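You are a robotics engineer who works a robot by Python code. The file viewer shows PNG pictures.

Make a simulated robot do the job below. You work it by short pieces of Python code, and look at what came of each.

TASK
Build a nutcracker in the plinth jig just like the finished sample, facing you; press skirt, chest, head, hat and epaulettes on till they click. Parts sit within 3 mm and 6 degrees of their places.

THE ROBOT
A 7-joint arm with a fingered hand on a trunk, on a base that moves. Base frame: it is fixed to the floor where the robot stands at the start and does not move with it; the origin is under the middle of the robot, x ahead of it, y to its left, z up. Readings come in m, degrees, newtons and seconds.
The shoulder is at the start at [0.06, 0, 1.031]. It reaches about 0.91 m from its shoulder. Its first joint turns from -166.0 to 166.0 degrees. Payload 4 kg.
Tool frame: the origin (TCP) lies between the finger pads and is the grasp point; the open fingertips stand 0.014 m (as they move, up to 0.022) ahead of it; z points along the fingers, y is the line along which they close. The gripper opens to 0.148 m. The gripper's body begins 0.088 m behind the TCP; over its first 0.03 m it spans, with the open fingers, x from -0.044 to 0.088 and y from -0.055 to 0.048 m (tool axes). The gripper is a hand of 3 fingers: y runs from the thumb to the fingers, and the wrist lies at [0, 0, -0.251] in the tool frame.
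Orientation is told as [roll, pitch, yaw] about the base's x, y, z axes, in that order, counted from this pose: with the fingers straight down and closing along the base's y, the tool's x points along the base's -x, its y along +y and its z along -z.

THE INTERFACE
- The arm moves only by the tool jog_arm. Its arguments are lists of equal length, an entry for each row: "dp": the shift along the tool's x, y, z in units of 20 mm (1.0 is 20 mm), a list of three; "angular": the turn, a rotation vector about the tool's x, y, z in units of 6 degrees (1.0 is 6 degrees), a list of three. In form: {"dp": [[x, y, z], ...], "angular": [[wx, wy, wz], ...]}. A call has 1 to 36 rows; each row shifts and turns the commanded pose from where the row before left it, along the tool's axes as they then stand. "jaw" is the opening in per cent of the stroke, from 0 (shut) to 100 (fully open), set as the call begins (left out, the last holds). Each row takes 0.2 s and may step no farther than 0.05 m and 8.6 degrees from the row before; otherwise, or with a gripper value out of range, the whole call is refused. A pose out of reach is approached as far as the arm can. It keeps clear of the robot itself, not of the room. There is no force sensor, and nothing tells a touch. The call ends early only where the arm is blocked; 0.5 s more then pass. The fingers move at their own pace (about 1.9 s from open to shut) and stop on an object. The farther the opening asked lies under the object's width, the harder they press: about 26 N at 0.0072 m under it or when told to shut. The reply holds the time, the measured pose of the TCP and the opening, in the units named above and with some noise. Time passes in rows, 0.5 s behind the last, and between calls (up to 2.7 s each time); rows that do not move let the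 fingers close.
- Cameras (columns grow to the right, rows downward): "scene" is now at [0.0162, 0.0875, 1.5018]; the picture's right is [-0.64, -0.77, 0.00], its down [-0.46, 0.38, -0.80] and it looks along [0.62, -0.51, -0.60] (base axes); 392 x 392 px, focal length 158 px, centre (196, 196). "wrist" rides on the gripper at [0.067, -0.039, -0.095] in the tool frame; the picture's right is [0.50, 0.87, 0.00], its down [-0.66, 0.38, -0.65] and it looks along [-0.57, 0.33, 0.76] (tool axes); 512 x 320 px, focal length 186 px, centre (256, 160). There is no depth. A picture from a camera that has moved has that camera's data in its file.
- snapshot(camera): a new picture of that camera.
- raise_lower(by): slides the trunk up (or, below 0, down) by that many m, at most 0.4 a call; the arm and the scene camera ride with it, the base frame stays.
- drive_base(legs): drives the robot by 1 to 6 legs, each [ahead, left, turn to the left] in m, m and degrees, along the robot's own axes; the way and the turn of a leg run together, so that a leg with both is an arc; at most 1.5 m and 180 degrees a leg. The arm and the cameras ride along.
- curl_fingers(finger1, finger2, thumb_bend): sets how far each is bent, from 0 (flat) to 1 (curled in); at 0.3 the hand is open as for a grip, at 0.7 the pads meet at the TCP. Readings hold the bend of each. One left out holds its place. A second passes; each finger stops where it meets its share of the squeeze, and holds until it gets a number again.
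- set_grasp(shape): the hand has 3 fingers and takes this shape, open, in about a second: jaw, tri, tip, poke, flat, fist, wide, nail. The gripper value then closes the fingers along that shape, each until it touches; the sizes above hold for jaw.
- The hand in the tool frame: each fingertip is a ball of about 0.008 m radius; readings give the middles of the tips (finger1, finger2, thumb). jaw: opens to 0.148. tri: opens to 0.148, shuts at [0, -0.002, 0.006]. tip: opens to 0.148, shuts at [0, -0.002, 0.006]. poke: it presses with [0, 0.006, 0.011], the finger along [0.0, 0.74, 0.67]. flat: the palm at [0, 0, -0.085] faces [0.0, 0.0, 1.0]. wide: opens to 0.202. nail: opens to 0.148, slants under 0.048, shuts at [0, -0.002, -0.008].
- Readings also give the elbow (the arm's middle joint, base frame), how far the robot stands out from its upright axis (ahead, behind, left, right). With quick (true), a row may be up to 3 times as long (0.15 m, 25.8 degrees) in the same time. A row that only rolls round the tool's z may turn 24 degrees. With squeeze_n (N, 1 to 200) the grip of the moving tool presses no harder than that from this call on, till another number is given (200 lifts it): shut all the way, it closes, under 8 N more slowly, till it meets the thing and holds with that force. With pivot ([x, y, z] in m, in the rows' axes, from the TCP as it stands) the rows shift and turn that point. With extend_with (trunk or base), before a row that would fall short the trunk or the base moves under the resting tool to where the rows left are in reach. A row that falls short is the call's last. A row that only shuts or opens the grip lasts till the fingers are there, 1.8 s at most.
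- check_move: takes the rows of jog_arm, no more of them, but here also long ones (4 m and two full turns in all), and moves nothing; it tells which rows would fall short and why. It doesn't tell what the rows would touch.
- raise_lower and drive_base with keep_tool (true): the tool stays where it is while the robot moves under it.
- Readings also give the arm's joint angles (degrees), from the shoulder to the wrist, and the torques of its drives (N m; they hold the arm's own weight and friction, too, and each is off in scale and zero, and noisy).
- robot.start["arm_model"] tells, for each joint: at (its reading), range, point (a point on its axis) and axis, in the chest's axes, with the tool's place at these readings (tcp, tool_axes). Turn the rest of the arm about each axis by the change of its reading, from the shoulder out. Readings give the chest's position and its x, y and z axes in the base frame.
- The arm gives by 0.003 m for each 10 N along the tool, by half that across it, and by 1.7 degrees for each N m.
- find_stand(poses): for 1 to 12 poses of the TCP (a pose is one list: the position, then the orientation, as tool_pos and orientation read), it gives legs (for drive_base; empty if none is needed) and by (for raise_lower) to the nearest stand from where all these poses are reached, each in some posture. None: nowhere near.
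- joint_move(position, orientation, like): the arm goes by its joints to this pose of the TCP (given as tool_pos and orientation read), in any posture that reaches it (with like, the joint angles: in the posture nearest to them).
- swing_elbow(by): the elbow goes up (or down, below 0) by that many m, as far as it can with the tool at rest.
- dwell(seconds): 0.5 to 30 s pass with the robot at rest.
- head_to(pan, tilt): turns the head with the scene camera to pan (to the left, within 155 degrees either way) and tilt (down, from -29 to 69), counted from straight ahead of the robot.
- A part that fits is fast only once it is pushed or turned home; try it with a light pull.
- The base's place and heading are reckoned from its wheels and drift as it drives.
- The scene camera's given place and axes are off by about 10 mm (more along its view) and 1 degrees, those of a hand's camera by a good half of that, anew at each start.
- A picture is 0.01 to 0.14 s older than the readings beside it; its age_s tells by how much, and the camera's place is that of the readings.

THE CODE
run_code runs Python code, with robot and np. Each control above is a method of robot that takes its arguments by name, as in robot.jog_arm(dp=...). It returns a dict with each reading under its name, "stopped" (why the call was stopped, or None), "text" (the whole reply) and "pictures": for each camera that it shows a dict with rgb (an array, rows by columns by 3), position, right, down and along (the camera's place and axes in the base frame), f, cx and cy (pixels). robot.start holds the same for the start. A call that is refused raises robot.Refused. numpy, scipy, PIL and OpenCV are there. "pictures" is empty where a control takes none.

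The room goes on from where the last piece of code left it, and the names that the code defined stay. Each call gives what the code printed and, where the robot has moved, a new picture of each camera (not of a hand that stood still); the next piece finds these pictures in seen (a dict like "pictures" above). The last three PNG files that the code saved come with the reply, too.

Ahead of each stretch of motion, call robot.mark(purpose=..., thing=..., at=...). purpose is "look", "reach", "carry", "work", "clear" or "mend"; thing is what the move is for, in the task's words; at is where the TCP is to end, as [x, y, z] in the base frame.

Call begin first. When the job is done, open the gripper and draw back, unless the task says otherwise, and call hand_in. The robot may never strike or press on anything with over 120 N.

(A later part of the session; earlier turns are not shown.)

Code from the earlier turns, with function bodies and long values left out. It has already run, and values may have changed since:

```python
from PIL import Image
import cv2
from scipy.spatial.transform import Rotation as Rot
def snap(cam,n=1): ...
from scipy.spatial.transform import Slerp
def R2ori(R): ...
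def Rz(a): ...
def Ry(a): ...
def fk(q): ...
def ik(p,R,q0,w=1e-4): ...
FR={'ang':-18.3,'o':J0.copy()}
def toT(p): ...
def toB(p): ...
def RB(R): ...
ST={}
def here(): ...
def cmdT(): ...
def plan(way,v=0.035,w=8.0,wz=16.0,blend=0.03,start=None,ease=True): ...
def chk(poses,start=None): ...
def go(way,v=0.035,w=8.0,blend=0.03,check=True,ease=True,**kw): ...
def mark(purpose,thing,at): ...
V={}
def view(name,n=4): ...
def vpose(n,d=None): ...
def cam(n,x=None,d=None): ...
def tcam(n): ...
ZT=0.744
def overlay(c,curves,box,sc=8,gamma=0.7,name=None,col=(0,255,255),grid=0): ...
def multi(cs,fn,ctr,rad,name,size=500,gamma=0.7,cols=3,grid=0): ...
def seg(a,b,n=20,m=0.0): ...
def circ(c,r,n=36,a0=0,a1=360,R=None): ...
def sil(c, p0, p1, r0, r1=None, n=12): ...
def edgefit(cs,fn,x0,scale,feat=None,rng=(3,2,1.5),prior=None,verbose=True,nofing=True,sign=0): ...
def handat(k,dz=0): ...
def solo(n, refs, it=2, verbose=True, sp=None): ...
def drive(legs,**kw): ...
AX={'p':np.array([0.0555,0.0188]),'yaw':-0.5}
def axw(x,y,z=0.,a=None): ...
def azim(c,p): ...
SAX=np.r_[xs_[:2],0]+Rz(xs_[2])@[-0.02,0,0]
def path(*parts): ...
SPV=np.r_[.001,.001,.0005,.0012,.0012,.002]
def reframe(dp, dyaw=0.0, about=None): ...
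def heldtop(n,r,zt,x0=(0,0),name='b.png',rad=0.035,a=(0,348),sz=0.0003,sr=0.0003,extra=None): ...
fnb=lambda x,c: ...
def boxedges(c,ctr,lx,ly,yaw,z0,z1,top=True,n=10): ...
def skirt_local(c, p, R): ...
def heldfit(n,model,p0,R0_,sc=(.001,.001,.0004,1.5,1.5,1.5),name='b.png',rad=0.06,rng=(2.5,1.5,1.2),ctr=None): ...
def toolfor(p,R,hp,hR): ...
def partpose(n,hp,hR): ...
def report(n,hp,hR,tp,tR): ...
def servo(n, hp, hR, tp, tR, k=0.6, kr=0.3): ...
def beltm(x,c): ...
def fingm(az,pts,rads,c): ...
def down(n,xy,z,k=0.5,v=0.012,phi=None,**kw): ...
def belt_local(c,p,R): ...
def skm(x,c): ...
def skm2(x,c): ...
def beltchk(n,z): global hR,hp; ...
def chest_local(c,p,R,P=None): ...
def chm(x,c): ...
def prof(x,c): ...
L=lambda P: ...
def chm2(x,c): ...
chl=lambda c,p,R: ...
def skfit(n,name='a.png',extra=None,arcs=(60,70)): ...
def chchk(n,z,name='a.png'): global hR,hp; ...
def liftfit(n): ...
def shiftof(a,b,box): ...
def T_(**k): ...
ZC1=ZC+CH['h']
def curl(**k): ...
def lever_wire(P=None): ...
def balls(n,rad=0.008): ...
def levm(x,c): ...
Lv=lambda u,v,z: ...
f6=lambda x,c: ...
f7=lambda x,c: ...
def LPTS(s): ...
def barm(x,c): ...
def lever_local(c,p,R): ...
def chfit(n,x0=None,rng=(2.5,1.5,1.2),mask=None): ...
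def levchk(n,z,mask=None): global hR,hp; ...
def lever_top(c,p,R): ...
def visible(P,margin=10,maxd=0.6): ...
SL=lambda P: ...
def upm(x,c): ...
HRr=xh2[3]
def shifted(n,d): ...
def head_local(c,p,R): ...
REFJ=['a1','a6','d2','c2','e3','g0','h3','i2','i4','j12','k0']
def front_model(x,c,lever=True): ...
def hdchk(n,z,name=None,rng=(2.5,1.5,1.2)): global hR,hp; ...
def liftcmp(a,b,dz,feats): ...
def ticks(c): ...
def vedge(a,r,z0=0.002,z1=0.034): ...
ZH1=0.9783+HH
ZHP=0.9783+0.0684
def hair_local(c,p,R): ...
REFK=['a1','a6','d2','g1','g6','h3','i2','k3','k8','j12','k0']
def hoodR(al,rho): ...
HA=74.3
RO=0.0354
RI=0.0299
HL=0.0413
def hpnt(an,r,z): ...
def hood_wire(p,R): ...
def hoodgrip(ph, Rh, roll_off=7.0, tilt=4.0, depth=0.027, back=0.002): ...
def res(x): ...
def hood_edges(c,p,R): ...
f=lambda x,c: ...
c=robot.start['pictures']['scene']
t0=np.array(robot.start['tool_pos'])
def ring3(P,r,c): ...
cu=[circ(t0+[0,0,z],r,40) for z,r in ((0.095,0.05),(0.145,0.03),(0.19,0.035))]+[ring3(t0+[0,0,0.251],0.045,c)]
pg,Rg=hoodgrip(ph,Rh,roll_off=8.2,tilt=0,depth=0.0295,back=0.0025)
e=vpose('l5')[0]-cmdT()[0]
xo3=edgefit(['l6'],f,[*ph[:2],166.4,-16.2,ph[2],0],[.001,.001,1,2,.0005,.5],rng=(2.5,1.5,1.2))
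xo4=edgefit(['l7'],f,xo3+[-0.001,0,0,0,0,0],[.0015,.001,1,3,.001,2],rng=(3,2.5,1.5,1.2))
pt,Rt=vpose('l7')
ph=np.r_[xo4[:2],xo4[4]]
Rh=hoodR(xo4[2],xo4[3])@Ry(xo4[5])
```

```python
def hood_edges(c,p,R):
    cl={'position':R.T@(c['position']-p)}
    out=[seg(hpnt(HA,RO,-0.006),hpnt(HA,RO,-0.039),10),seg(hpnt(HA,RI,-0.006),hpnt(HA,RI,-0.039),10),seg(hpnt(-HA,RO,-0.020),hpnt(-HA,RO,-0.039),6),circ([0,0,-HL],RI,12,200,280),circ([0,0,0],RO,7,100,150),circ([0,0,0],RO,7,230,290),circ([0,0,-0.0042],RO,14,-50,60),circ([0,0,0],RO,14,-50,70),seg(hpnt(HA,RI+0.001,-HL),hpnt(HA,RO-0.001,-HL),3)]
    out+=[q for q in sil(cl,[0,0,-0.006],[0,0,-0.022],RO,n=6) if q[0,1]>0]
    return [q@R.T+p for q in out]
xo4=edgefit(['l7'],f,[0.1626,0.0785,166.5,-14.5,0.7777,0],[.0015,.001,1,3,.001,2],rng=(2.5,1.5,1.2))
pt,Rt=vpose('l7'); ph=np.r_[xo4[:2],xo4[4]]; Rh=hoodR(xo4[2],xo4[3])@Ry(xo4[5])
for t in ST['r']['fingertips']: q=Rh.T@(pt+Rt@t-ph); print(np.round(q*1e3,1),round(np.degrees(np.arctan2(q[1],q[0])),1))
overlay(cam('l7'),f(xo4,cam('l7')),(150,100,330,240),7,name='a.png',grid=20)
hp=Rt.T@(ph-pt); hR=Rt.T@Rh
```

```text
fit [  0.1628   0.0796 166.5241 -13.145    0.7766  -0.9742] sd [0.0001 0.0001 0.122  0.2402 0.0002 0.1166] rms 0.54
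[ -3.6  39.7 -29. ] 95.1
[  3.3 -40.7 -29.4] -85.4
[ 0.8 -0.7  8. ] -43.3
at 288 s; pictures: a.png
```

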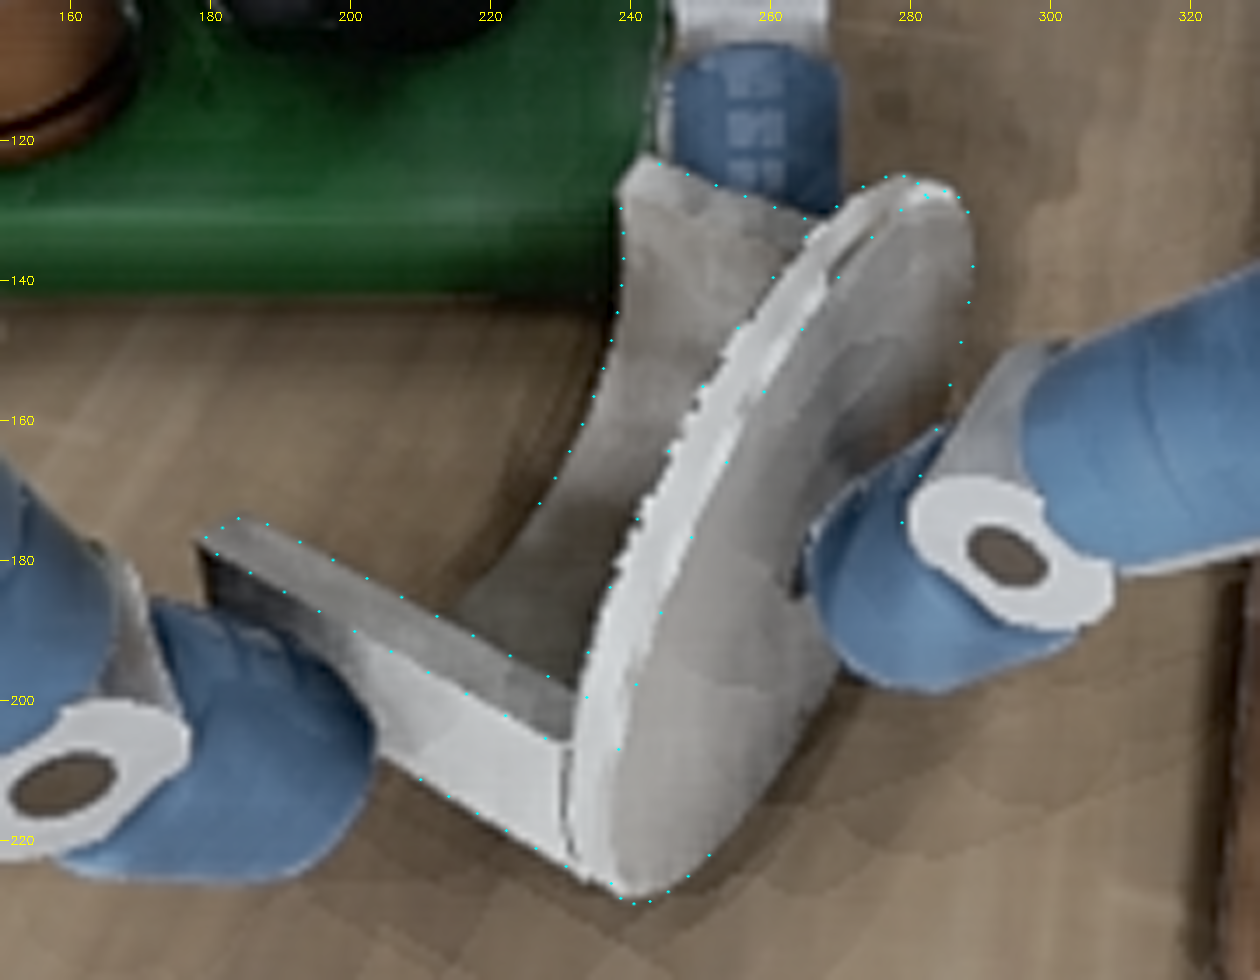

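```python
p0=cmdT()[0]
go([(p0+[0,0.002,0.025],None),(p0+[-0.005,0.06,0.09],None)],v=0.015,w=4,blend=0.01)
view('l8'); solo('l8',['l5','l6','k0','k1','l0','b0','g0','c2'],sp=SPV*1.5)
hp0,hR0=hp.copy(),hR.copy()
hp,hR=heldfit('l8',hood_edges,hp,hR,sc=(.001,.001,.001,2,2,2),name=None); print(hp-hp0)
overlay(tcam('l8'),hood_edges(tcam('l8'),hp,hR),(150,100,330,240),5,name='a.png',grid=20)
tR=Rz(180+AX['yaw']); ZHT=ZH1+0.0042
pd,Rd=toolfor(axw(0,0,ZHP+HL+0.010),tR,hp,hR); pe,_=toolfor(axw(0,0,ZHT),tR,hp,hR); print(pd,pe,Rd,'wrist',pe-0.251*Rd[:,2])
c_,cR=cmdT(); sl=Slerp([0,1],Rot.from_matrix([cR,Rd])); S=lambda t:sl(t).as_matrix()
way=[([0.135,0.165,1.0],S(0.1)),([0.10,0.13,1.11],S(0.4)),([0.065,0.05,1.115],S(0.85)),(pd+[0,0.005,0.008],Rd),(pd,Rd)]
print(chk(plan(way+[(pe,Rd)],v=0.025,w=5)))
```

```text
t 290.2 T [0.1649 0.1368 0.8721] rpy [   0.1    8.2 -103.3] phi -73.3 err mm [1.  2.8 1. ] deg [ 0.17 -0.14  0.32] w 0.0402 stop None
  q [-15.9, 40.3, -37.7, 112.5, 47.8, 44.7, -39.5] tau [-0.03, -18.31, -1.95, -4.45, 0.03, 0.31, -0.04] bend [0.49, 0.5, 0.65]
l8 mount [ 0.0689 -0.0383 -0.0941] [-37.18 -21.35  57.35] | vs cmd [ 0.0714 -0.0385 -0.0949] [-37.17 -21.04  57.11]
l8 matches [('l5', 96), ('l6', 38), ('k0', 56), ('k1', 54), ('l0', 59), ('b0', 29), ('g0', 50), ('c2', 32)] d [-1.38 -0.5   0.38] [ 0.02  0.03 -0.09] rms 0.21 pose [0.1641 0.1371 0.8722]
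fit [ 0.0009 -0.0083  0.0068 -0.6537  0.0211  0.1157] sd [0.0001 0.0001 0.0002 0.1405 0.2437 0.1247] rms 0.67
[-0.0001  0.      0.0006]
[0.0504 0.0173 1.0895] [0.0504 0.0173 1.0256] [[ 0.0996  0.0253  0.9947]
 [-0.995  -0.0026  0.0997]
 [ 0.0051 -0.9997  0.0249]] wrist [-0.1992 -0.0077  1.0193]
would fall short: row 30, 31, 32, 33, 34, 35, 36 (row 30: joint 4 at its end (1 is at the shoulder); short by 0.007 m and 5.0 degrees; the last pose is in reach with the trunk moved by -0.25 m; with extend_with the robot looks for a place from which the rows are in reach)
at 290 s; pictures: scene, wrist, a.png
```

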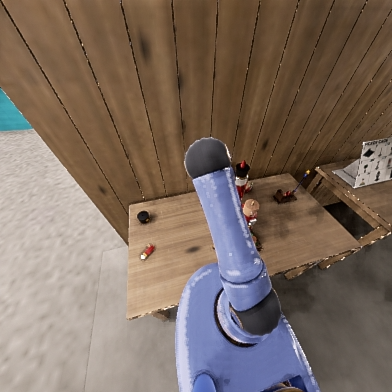

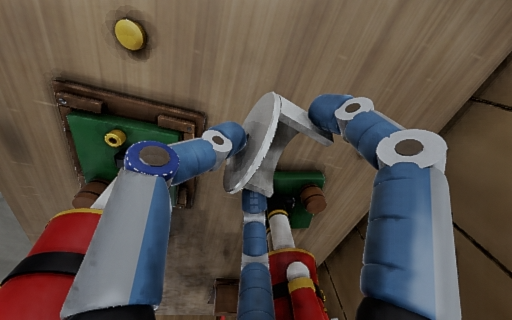

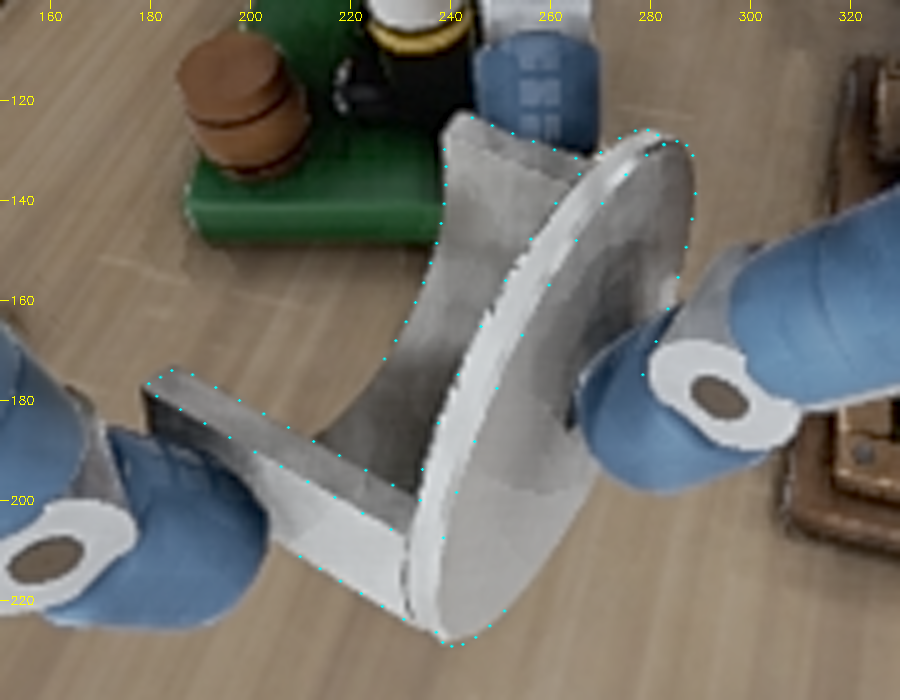

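```python
import inspect
print(here())
print(hp,hR)
print(pd,Rd,pe,ZHT)
```

```text
(array([0.1649, 0.1368, 0.8721]), array([[ 0.2272,  0.9732,  0.0344],
       [ 0.9633, -0.2298,  0.1384],
       [ 0.1426,  0.0017, -0.9898]]))
[ 0.0009 -0.0083  0.0068] [[-0.0874  0.9962  0.0051]
 [-0.0253  0.0029 -0.9997]
 [-0.9959 -0.0875  0.0249]]
[0.0504 0.0173 1.0895] [[ 0.0996  0.0253  0.9947]
 [-0.995  -0.0026  0.0997]
 [ 0.0051 -0.9997  0.0249]] [0.0504 0.0173 1.0256] 1.0340542596475255
at 290 s; pictures: none, as the robot has not moved
```

```python
def save(a,name,sc=2,gamma=0.7):
    a=cv2.resize(np.asarray(a,np.float32),None,fx=sc,fy=sc,interpolation=cv2.INTER_CUBIC)
    Image.fromarray((255*(np.clip(a,0,255)/255)**gamma).astype(np.uint8)).save(name)
s=snap('scene',3); save(s['rgb'],'a.png',3)
save(V['l8']['rgb'],'b.png',2)
print(ST['r']['text'])
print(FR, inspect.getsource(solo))
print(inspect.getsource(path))
```

```text
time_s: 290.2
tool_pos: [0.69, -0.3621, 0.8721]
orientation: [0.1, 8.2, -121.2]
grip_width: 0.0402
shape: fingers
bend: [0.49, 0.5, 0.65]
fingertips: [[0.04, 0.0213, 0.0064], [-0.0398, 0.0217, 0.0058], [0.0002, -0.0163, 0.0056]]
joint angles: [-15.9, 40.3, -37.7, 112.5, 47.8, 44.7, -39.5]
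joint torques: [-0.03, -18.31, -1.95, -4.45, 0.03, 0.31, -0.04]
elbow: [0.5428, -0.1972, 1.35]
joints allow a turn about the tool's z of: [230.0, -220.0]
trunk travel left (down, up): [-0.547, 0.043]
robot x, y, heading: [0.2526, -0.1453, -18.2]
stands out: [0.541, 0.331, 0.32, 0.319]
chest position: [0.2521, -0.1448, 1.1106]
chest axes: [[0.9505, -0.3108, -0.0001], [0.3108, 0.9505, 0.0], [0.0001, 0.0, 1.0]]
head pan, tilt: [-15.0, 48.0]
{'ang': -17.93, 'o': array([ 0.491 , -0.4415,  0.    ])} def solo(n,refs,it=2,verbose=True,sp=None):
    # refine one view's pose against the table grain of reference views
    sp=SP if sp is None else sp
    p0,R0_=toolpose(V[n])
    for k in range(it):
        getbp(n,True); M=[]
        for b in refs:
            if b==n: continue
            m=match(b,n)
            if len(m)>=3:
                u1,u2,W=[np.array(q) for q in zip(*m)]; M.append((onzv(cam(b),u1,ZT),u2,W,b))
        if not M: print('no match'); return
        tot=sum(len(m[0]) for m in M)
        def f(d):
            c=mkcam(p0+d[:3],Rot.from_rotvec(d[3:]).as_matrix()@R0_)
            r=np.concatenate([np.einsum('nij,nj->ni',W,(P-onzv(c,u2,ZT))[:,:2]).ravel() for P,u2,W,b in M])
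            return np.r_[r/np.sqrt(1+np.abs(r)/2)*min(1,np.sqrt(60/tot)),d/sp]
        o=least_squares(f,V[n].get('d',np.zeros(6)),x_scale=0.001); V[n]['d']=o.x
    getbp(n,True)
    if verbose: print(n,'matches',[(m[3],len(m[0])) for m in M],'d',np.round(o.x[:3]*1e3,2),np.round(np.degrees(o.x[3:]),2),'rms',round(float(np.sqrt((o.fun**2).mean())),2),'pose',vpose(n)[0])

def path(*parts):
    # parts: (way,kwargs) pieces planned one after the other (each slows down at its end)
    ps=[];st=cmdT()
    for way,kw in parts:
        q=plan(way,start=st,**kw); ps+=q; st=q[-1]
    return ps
at 290 s; pictures: a.png, b.png
```

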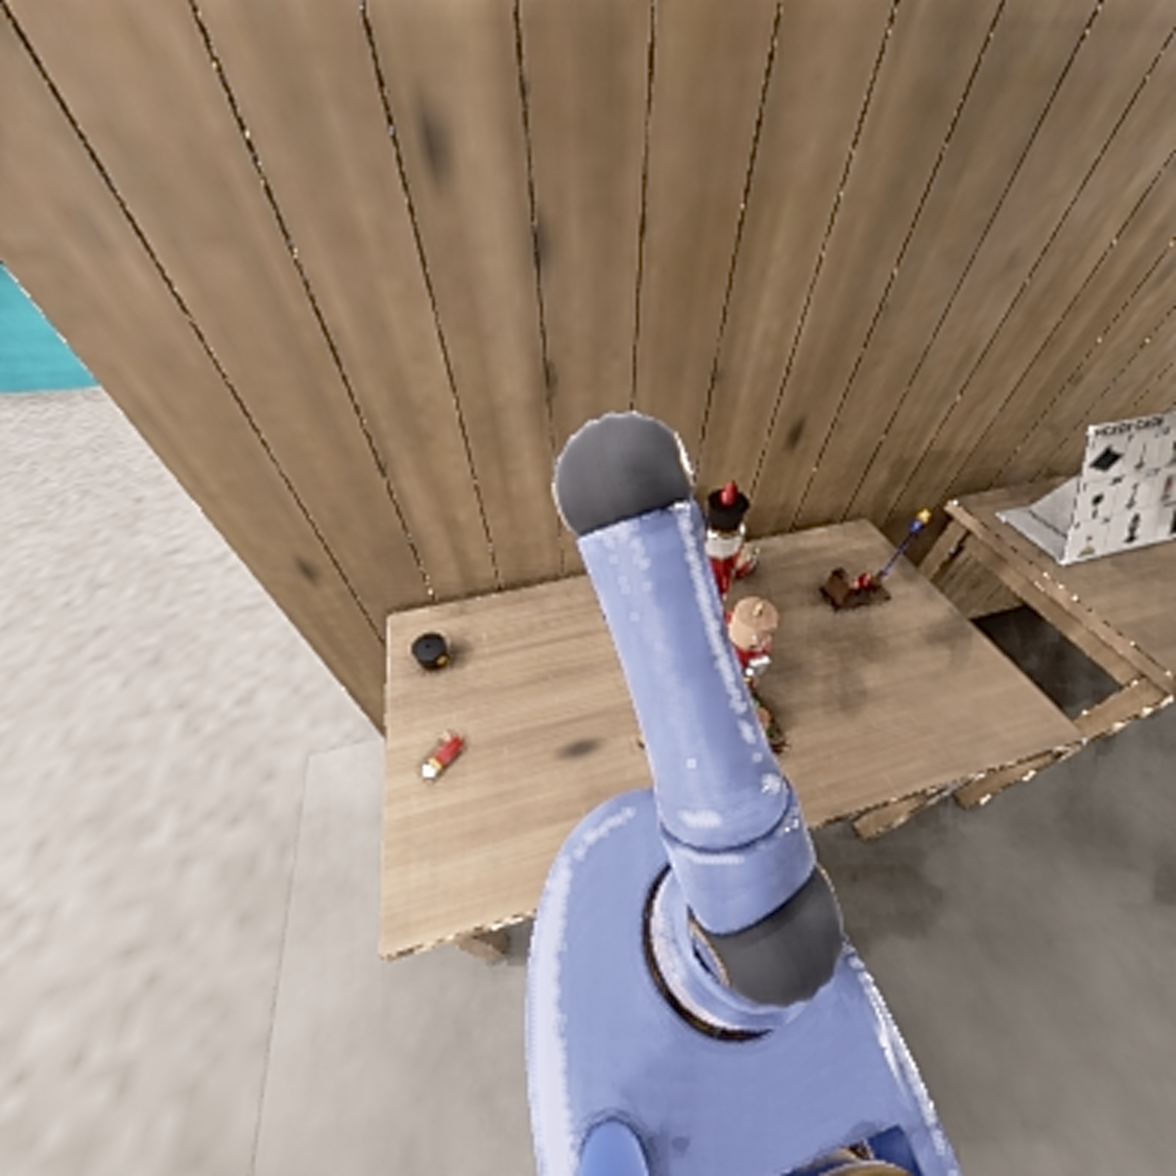

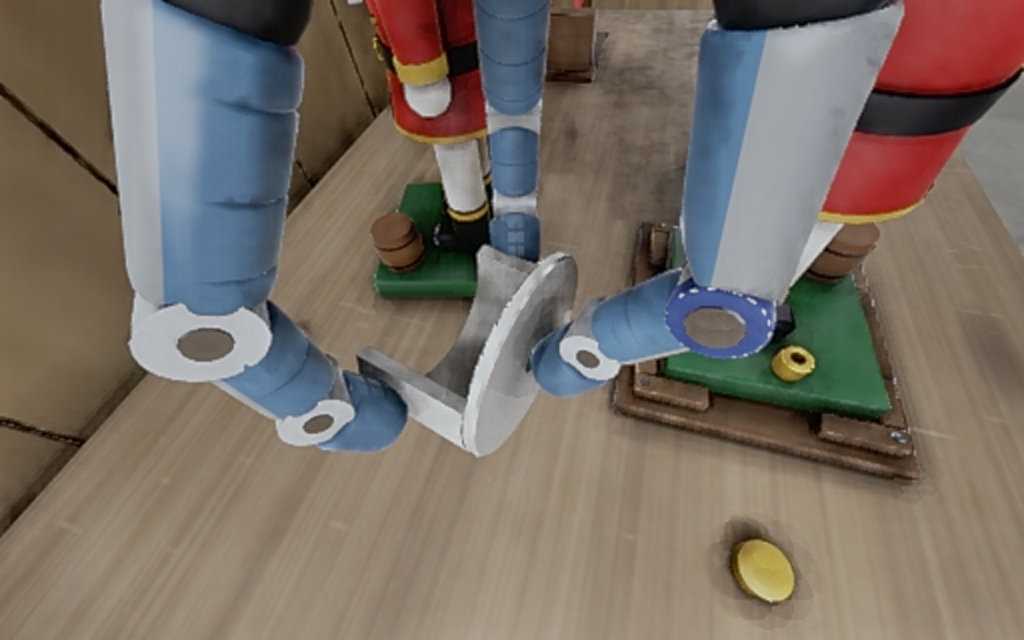

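```python
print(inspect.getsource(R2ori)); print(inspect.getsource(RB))
def poseB(p,R): return [float(x) for x in toB(p)]+[float(x) for x in R2ori(RB(R))]
r=robot.find_stand(poses=[poseB(pd,Rd),poseB(pe,Rd),poseB(pe+[-0.07,0,0.03],Rd)]); print(r['text'][:600])
print(robot.start['arm_model'])
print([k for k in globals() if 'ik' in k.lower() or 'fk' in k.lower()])
```

```text
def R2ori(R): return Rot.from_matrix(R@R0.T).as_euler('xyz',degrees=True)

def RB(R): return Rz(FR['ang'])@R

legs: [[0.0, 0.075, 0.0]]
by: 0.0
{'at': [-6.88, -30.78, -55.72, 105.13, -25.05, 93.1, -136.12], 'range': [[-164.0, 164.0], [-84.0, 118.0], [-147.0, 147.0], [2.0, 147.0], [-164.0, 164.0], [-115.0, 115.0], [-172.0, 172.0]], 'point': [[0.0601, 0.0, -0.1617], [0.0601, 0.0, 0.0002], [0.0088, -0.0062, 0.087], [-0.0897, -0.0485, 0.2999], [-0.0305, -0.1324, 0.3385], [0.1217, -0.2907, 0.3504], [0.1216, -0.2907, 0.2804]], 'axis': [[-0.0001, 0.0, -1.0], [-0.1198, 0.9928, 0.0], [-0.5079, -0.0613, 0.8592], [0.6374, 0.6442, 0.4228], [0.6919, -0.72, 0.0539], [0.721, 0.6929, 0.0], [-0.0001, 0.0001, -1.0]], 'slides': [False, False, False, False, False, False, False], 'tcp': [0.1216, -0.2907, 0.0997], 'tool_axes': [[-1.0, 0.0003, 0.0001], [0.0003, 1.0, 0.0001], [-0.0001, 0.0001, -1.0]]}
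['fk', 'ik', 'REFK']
at 290 s; pictures: scene, wrist
```

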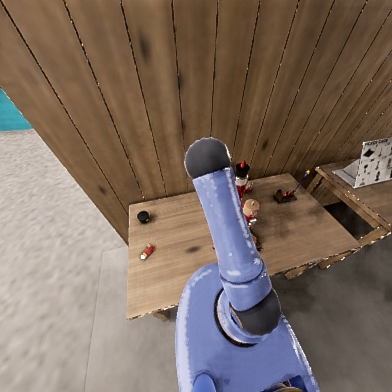

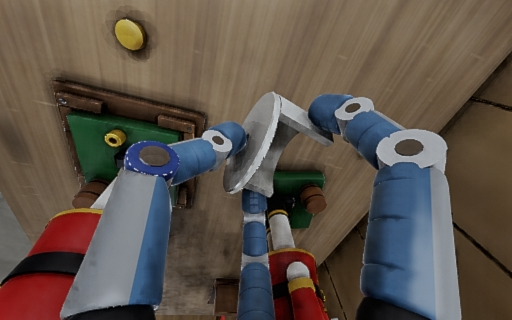

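```python
def simpath(poses,shift=(0,0,0),q0=None,every=1,verbose=True):
    ch=np.array(ST['r']['chest position']); A=np.array(ST['r']['chest axes']).T
    ch=ch+A@np.array(shift,float); q=np.array(ST['r']['joint angles'] if q0 is None else q0,float); out=[]
    for i,(p,R) in enumerate(poses):
        q,e=ik(A.T@(toB(p)-ch),A.T@RB(R),q); pts=fk(q)[2]
        out.append((q,e))
        if verbose and (i%every==0 or i==len(poses)-1): print(i,np.round(p,3),np.round(q).astype(int),'e',round(e,4),'elbow',np.round(toT(ch+A@pts[3]),3),'wrist',np.round(toT(ch+A@pts[5]),3))
    return out
p1=np.array([0.16,0.185,0.975]); R1=cmdT()[1]
o=simpath(plan([(p1,None)]),every=10)
for b in (0.10,0.14):
    sl=Slerp([0,1],Rot.from_matrix([R1,Rd])); S=lambda t:sl(t).as_matrix()
    st=(p1-[b,0,0],R1)
    ps=plan([((0.04,0.17,1.06),S(0.25)),((0.045,0.11,1.115),S(0.6)),((0.05,0.035,1.11),S(0.95)),(pd,Rd),(pe,Rd)],v=0.025,w=5,start=st)
    print(b,len(ps)); simpath(ps,(-b,0,0),o[-1][0],every=3)
print(np.degrees(Rot.from_matrix(Rd@R1.T).as_rotvec()))
```

```text
0 [0.163 0.142 0.887] [-18  38 -39 113  46  46 -37] e 0.0 elbow [-0.031  0.257  1.357] wrist [0.155 0.108 1.135]
4 [0.16  0.185 0.975] [-30  27 -47 112  35  54 -22] e 0.0 elbow [-0.093  0.273  1.399] wrist [0.152 0.151 1.223]
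0.1 37
0 [0.059 0.184 0.981] [-29  26 -47 112  36  55 -22] e 0.0 elbow [-0.195  0.268  1.401] wrist [0.049 0.142 1.228]
3 [0.051 0.179 1.012] [-23  23 -47 112  42  63 -20] e 0.0 elbow [-0.207  0.244  1.411] wrist [0.031 0.094 1.247]
6 [0.044 0.173 1.043] [-18  20 -48 114  48  70 -18] e 0.0 elbow [-0.219  0.225  1.419] wrist [0.005 0.052 1.259]
9 [0.041 0.163 1.066] [-12  19 -49 115  56  76 -16] e 0.0 elbow [-0.224  0.209  1.421] wrist [-0.022  0.013  1.257]
12 [0.042 0.148 1.081] [ -6  20 -49 117  64  82 -14] e 0.0 elbow [-0.217  0.195  1.418] wrist [-0.049 -0.022  1.242]
15 [0.043 0.132 1.095] [  0  22 -49 120  72  87 -11] e 0.0 elbow [-0.213  0.181  1.415] wrist [-0.079 -0.045  1.223]
18 [0.044 0.116 1.109] [  4  22 -49 123  79  91  -6] e 0.0 elbow [-0.212  0.17   1.414] wrist [-0.109 -0.058  1.205]
21 [0.046 0.098 1.114] [  8  24 -49 128  88  95  -3] e 0.0 elbow [-0.204  0.16   1.408] wrist [-0.137 -0.061  1.179]
24 [0.047 0.079 1.113] [ 10  27 -48 133  97  99   2] e 0.0 elbow [-0.193  0.15   1.4  ] wrist [-0.161 -0.055  1.15 ]
27 [0.048 0.059 1.112] [ 13  28 -47 138 106 101   7] e 0.0 elbow [-0.187  0.143  1.395] wrist [-0.181 -0.041  1.127]
30 [0.05  0.039 1.109] [ 14  29 -44 142 117 101  14] e 0.0 elbow [-0.186  0.139  1.393] wrist [-0.194 -0.021  1.109]
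33 [0.05  0.018 1.073] [ 20  36 -35 144 127 104  15] e 0.0 elbow [-0.16   0.112  1.367] wrist [-0.199 -0.008  1.067]
36 [0.05  0.017 1.026] [ 23  46 -31 142 130 111  11] e 0.0 elbow [-0.123  0.086  1.321] wrist [-0.199 -0.008  1.019]
0.14 37
0 [0.021 0.184 0.981] [-29  27 -47 111  36  56 -22] e 0.0 elbow [-0.233  0.269  1.4  ] wrist [0.012 0.142 1.228]
3 [0.029 0.179 1.012] [-22  25 -46 109  43  64 -20] e 0.0 elbow [-0.233  0.246  1.404] wrist [0.008 0.094 1.247]
6 [0.036 0.173 1.043] [-16  25 -46 107  51  72 -16] e 0.0 elbow [-0.234  0.227  1.406] wrist [-0.003  0.052  1.259]
9 [0.041 0.163 1.066] [-10  24 -46 108  59  78 -13] e 0.0 elbow [-0.234  0.21   1.407] wrist [-0.022  0.013  1.257]
12 [0.042 0.148 1.081] [ -4  25 -46 110  67  83 -11] e 0.0 elbow [-0.231  0.194  1.404] wrist [-0.049 -0.022  1.242]
15 [0.043 0.132 1.095] [  1  26 -46 113  75  87  -7] e 0.0 elbow [-0.23   0.18   1.403] wrist [-0.079 -0.045  1.223]
18 [0.044 0.116 1.109] [  5  26 -45 118  83  90  -3] e 0.0 elbow [-0.232  0.169  1.403] wrist [-0.109 -0.058  1.205]
21 [0.046 0.098 1.114] [  8  27 -45 122  92  93   1] e 0.0 elbow [-0.229  0.16   1.4  ] wrist [-0.137 -0.061  1.179]
24 [0.047 0.079 1.113] [ 10  28 -43 128 101  95   5] e 0.0 elbow [-0.223  0.151  1.394] wrist [-0.161 -0.055  1.15 ]
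27 [0.048 0.059 1.112] [ 13  29 -41 133 111  96  10] e 0.0 elbow [-0.221  0.144  1.392] wrist [-0.181 -0.041  1.127]
30 [0.05  0.039 1.109] [ 15  29 -37 137 122  95  16] e 0.0 elbow [-0.223  0.139  1.392] wrist [-0.194 -0.021  1.109]
33 [0.05  0.018 1.073] [ 20  35 -30 139 132  98  17] e 0.0 elbow [-0.197  0.117  1.367] wrist [-0.199 -0.008  1.067]
36 [0.05  0.017 1.026] [ 22  45 -27 137 135 104  13] e 0.0 elbow [-0.162  0.096  1.325] wrist [-0.199 -0.008  1.019]
[ 116.6186   -0.3731 -110.5186]
at 290 s; pictures: none, as the robot has not moved
```

```python
mark('carry','hair',p1-[0.14,0,0])
go([(p1,None)],v=0.02,w=5)
drive([[-0.14,0,0]])
view('m0'); save(V['m0']['rgb'],'b.png',2)
print(REFJ,REFK,SPV)
solo('m0',['l8']+list(REFJ),it=3,sp=np.r_[.01,.01,.0005,.002,.002,.02])
```

```text
t 292.4 T [0.161  0.1876 0.9759] rpy [   0.1    8.3 -103.3] phi -73.3 err mm [1.  2.6 0.9] deg [ 0.27 -0.17  0.32] w 0.0402 stop None
  q [-30.9, 27.2, -47.0, 112.3, 35.2, 53.8, -22.2] tau [-0.17, -15.53, -1.84, -5.56, 0.08, 0.22, -0.04] bend [0.49, 0.5, 0.65]
t 294.1 T [0.0216 0.1914 0.9759] rpy [   0.2    8.1 -103. ] phi -73.0 err mm [-0.9  4.6  1.4] deg [ 0.05 -0.22  0.32] w 0.0402 stop None
  q [-30.9, 27.2, -47.0, 112.3, 35.2, 53.8, -22.2] tau [-0.07, -14.93, -1.82, -5.59, 0.09, 0.26, -0.03] bend [0.49, 0.5, 0.65]
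  chest [-0.4567  0.2074  1.1126] heading 0.1
m0 mount [ 0.0666 -0.0375 -0.094 ] [-37.14 -21.24  57.35] | vs cmd [ 0.0706 -0.0401 -0.0948] [-37.27 -20.96  57.09]
['a1', 'a6', 'd2', 'c2', 'e3', 'g0', 'h3', 'i2', 'i4', 'j12', 'k0'] ['a1', 'a6', 'd2', 'g1', 'g6', 'h3', 'i2', 'k3', 'k8', 'j12', 'k0'] [0.001  0.001  0.0005 0.0012 0.0012 0.002 ]
m0 matches [('l8', 30), ('a1', 48), ('a6', 44), ('d2', 57), ('c2', 57), ('e3', 67), ('g0', 39), ('h3', 43), ('i2', 27), ('i4', 25), ('j12', 36), ('k0', 103)] d [-1.86 -0.92  0.46] [ 0.09  0.11 -0.17] rms 0.22 pose [0.0204 0.1902 0.9758]
at 294 s; pictures: scene, wrist, b.png
```

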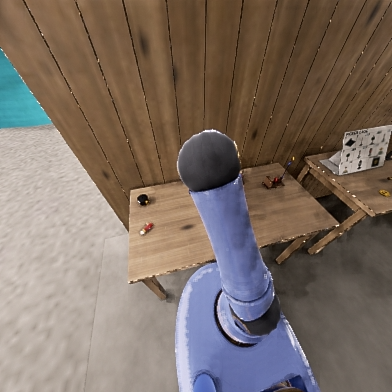

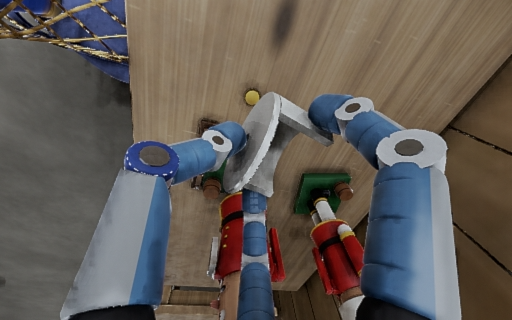

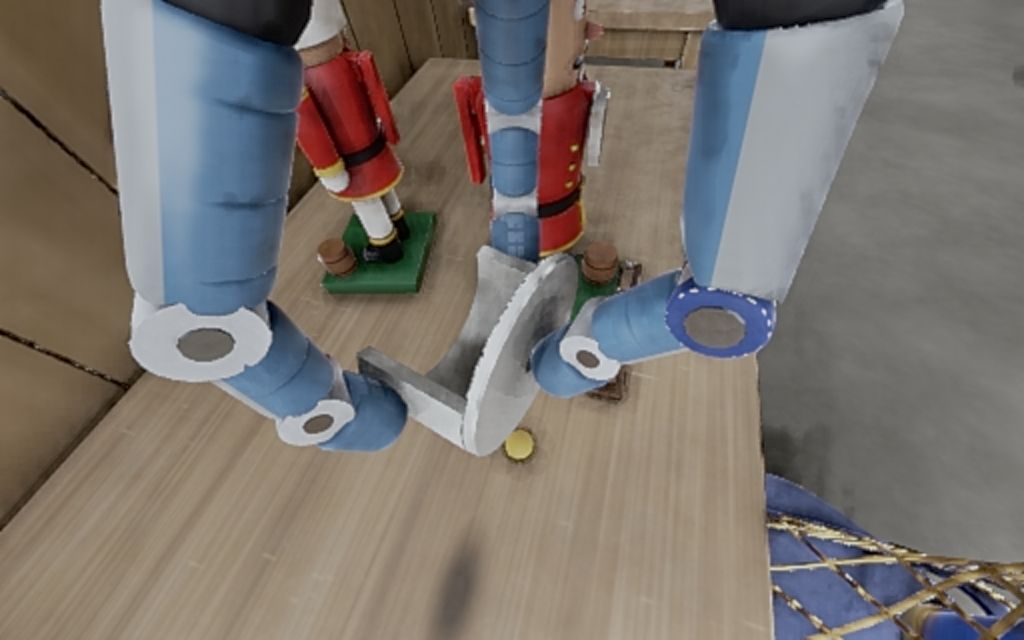

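```python
reframe(np.array([-0.0013,0.0001]),-0.1)
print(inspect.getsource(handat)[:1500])
def handpts(tips=None):
    tips=np.array(ST['r']['fingertips']) if tips is None else np.array(tips)
    P=[]
    for t in tips:
        u=np.r_[t[:2],0]; u/=np.linalg.norm(u); Rr=np.linalg.norm(t[:2])
        ch=[t,u*(Rr+0.016)+[0,0,-0.012],u*(Rr*0.6+0.035)+[0,0,-0.035],u*0.035+[0,0,-0.09]]
        for a,b,r in zip(ch[:-1],ch[1:],(0.009,0.011,0.013)):
            for s in np.linspace(0,1,4): P.append(np.r_[a+(b-a)*s,r])
    for z in np.arange(-0.125,-0.26,-0.02): P.append([0,0,z,0.052])
    for a in np.radians(np.arange(0,360,30)): P.append([0.04*np.cos(a),0.04*np.sin(a),-0.098,0.012])
    P.append([0.067,-0.039,-0.105,0.022]); P.append([0.05,-0.029,-0.115,0.022])
    return np.array(P)
def dcyl(P,c,r,z0,z1):
    dr=np.linalg.norm(P[:,:2]-np.array(c)[:2],axis=1)-r; dz=np.maximum(z0-P[:,2],P[:,2]-z1)
    return np.where((dr<0)&(dz<0),np.maximum(dr,dz),np.hypot(np.maximum(dr,0),np.maximum(dz,0)))
OBS={'body':(AX['p'],0.036,0.74,0.978),'head':(AX['p'],0.030,0.97,1.030),'peg':(AX['p'],0.005,1.0,1.047),'beard':(axw(-0.035,0),0.014,0.92,0.99),'handle':(axw(0.038,0),0.014,0.90,0.99),'sample':(SAX[:2],0.065,0.74,1.0),'sample top':(SAX[:2],0.036,0.74,1.12)}
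def clear(poses,extra=None,tips=None,obs=None):
    H=handpts(tips)
    if extra is not None: H=np.vstack([H,extra])
    out={}
    for i,(p,R) in enumerate(poses):
        P=H[:,:3]@R.T+p
        for k,o in (OBS if obs is None else obs).items():
            d=dcyl(P,*o)-H[:,3]; j=d.argmin()
            if k not in out or d[j]<out[k][0]: out[k]=(round(float(d[j]),4),i,np.round(H[j,:3],3).tolist())
    for k,v_ in out.items(): print('  ',k,v_)
HW=np.vstack(hood_wire(hp,hR)); HW=np.c_[HW,np.zeros(len(HW))]
R1=cmdT()[1]; sl=Slerp([0,1],Rot.from_matrix([R1,Rd])); S=lambda t:sl(t).as_matrix()
way=[((0.035,0.17,1.07),S(0.25)),((0.042,0.11,1.125),S(0.62)),((0.049,0.04,1.115),S(0.95)),(pd+[0,0,0.003],Rd)]
ps=plan(way,v=0.025,w=5); print(len(ps),chk(ps)); clear(ps,HW)
```

```text
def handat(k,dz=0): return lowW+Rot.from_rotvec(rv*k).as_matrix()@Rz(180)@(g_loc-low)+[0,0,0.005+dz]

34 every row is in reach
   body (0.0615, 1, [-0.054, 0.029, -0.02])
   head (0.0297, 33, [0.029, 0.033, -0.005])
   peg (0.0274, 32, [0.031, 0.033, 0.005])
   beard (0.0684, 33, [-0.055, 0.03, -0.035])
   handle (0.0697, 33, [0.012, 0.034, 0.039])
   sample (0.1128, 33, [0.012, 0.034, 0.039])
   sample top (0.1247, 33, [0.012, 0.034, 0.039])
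at 294 s; pictures: scene, wrist
```

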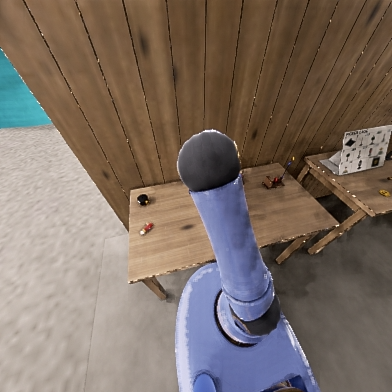

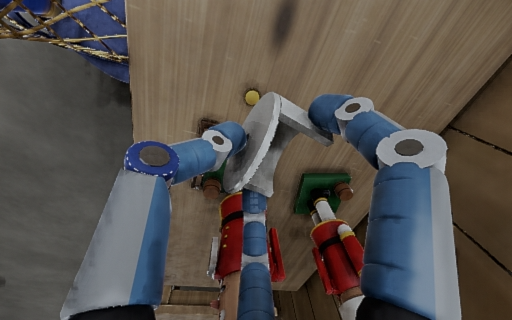

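```python
mark('carry','hair',pe)
way[-1]=(pd-[0,0,0.004],Rd)
go(way,v=0.025,w=5)
view('m1'); print(ST['r']['fingertips'])
c=cam('m1'); p_,R_=partpose('m1',hp,hR)
overlay(c,hood_wire(p_,R_)+front_model(c) if False else hood_wire(p_,R_)+[circ(axw(0,0,ZH1),0.029,40),circ(axw(0,0,ZHP),0.0045,12),circ(axw(0,0,ZC1),0.033,40)],(0,0,512,320),2.5,name='b.png');
```

```text
t 301.4 T [0.0494 0.0197 1.0883] rpy [-91.7   0.1  96. ] phi 126.0 err mm [-1.1  2.3  2.8] deg [ 0.22 -0.25  0.32] w 0.0402 stop None
  q [16.0, 33.8, -33.9, 139.9, 132.3, 98.4, 20.0] tau [-0.42, -16.59, -1.37, -2.66, 0.38, 1.43, -0.08] bend [0.49, 0.5, 0.65]
m1 mount [ 0.0659 -0.0384 -0.0939] [-36.95 -21.31  57.28] | vs cmd [ 0.0641 -0.0405 -0.0945] [-36.84 -21.79  57.32]
[[0.0392, 0.0219, 0.0066], [-0.0398, 0.0217, 0.0058], [0.0002, -0.0163, 0.0056]]
at 301 s; pictures: scene, wrist, b.png
```

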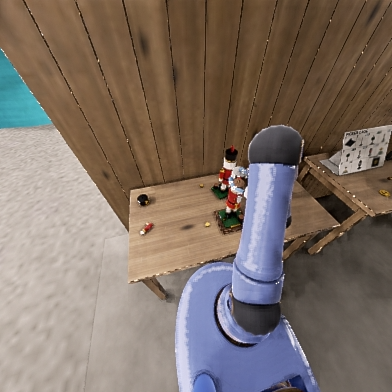

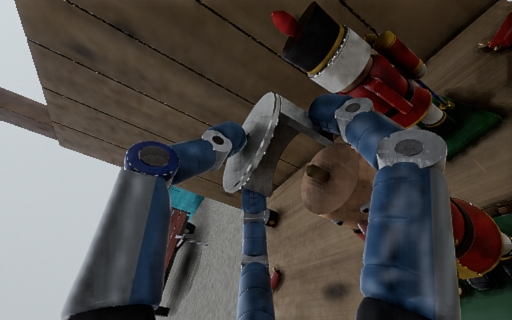

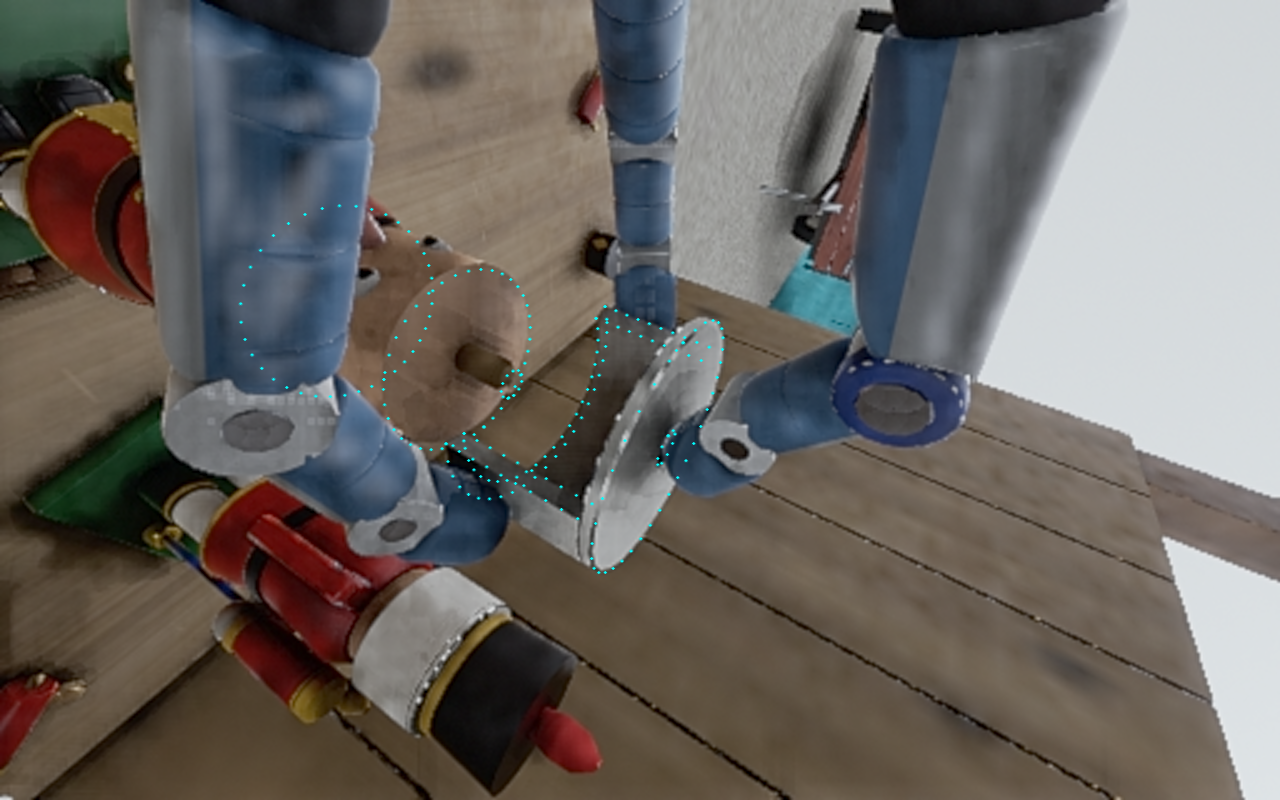

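```python
hp2,hR2=heldfit('m1',hood_edges,hp,hR,name='a.png',rad=0.06,ctr=hp+[0,0.02,0])
print(hp2-hp,np.degrees(Rot.from_matrix(hR2@hR.T).as_rotvec()))
def headtop(x,c):
    p=np.r_[x[:2],ZH1+x[2]]; a=azim(c,p)
    return [circ(p,HRr,60,0,354),circ(p,0.0045,8,a-60,a+60)]+sil(c,p+[0,0,0.002],p+[0,0,0.013],0.0045,n=8)+sil(c,p-[0,0,0.002],p-[0,0,0.018],HRr,n=8)
c=cam('m1'); x=edgefit([c],headtop,np.r_[AX['p'],0],(.002,.002,.001),rng=(3,2,1.2))
print('head off mm',(x-np.r_[AX['p'],0])*1e3, HRr)
multi([c],lambda c:headtop(x,c),axw(0,0,ZH1),0.045,'b.png',size=900)
report('m1',hp2,hR2,np.r_[x[:2],ZHT+x[2]],tR)
```

```text
fit [ 0.0009 -0.0084  0.0072 -0.8563 -0.5429  0.2363] sd [0.0001 0.0001 0.0002 0.1278 0.271  0.1301] rms 0.62
[-0.     -0.0001  0.0004] [-0.8563 -0.5428  0.2363]
fit [ 0.0566  0.0184 -0.0023] sd [0.0002 0.0001 0.0002] rms 0.59
head off mm [-0.491   1.2902 -2.2754] 0.029028603432086613
part at [0.0569 0.0202 1.0967] need mm [ -0.3  -1.8 -64.9] deg [-0.33 -0.61 -0.88] tips (array([-0.0003,  0.0232]), np.float64(0.03952573326465804))
at 301 s; pictures: a.png, b.png
```

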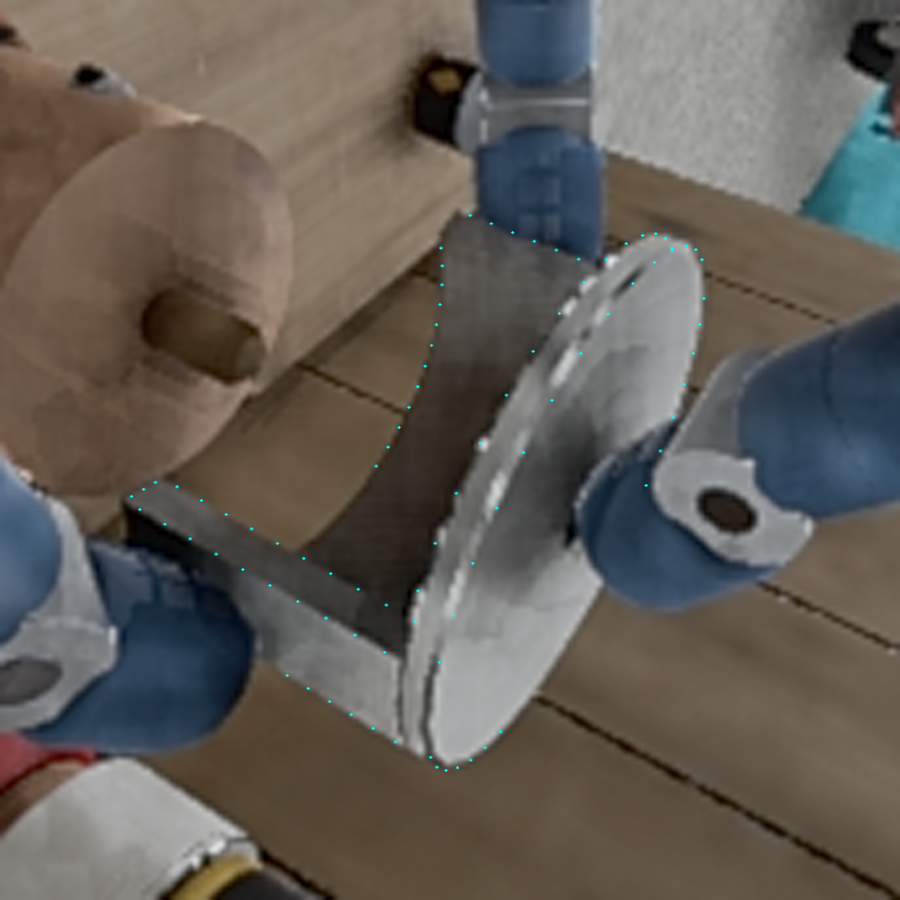

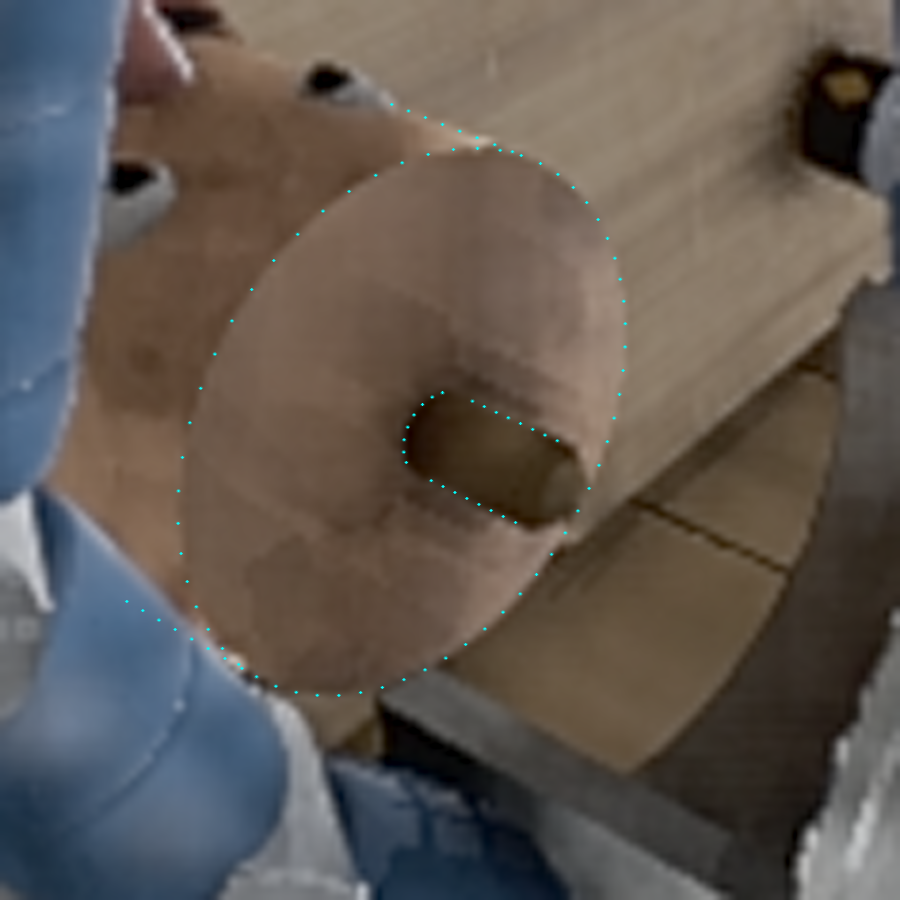

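```python
hpA,hRA=(hp+hp2)/2,Slerp([0,1],Rot.from_matrix([hR,hR2]))(0.4).as_matrix()
tp=np.r_[x[0]+0.0005,x[1]-0.0002,ZH1+x[2]+HL+0.004]
p_,R_=servo('m1',hpA,hRA,tp,tR,k=0.3,kr=0.3)
print(HL,p_,p_-cmdT()[0])
go([(np.r_[p_[:2],p_[2]+0.012],R_),(p_,R_)],v=0.008,w=2,blend=0.003)
view('m2')
hp3,hR3=heldfit('m2',hood_edges,hpA,hRA,name=None)
c=cam('m2'); x2=edgefit([c],headtop,x,(.002,.002,.001),rng=(3,2,1.2))
print('head off mm',(x2-np.r_[AX['p'],0])*1e3)
p3,R3=partpose('m2',hp3,hR3)
multi([c],lambda c:headtop(x2,c)+hood_edges(c,p3,R3),axw(0,0,ZH1+0.01),0.05,'b.png',size=1000)
multi([c],None,axw(0,0,ZH1+0.01),0.05,'a.png',size=1000)
report('m2',hp3,hR3,np.r_[x2[:2],ZHT+x2[2]],tR)
```

```text
0.0413 [0.0507 0.0163 1.0625] [ 0.0002 -0.001  -0.023 ]
t 302.7 T [0.0508 0.0189 1.0631] rpy [-91.8   0.3  95.7] phi 125.7 err mm [0.1 2.5 0.6] deg [ 0.23 -0.21  0.47] w 0.0402 stop None
  q [17.4, 38.7, -31.7, 139.2, 134.5, 101.5, 17.7] tau [0.01, -16.8, -1.29, -2.63, 0.31, 1.56, -0.04] bend [0.49, 0.5, 0.65]
m2 mount [ 0.0674 -0.0391 -0.0932] [-36.95 -21.14  57.47] | vs cmd [ 0.0658 -0.039  -0.0925] [-36.96 -21.73  57.49]
fit [ 0.0009 -0.0084  0.0073 -0.5194 -0.0508  0.1372] sd [0.0001 0.0001 0.0002 0.1211 0.2494 0.1123] rms 0.62
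fit [ 0.0578  0.0189 -0.0036] sd [0.0002 0.0002 0.0002] rms 0.57
head off mm [ 0.6687  1.7606 -3.6006]
part at [0.0588 0.0185 1.0719] need mm [ -1.1   0.4 -41.4] deg [-0.2  -0.56 -0.21] tips (array([-0.0003,  0.0232]), np.float64(0.03952573326465804))
at 303 s; pictures: scene, wrist, b.png, a.png
```

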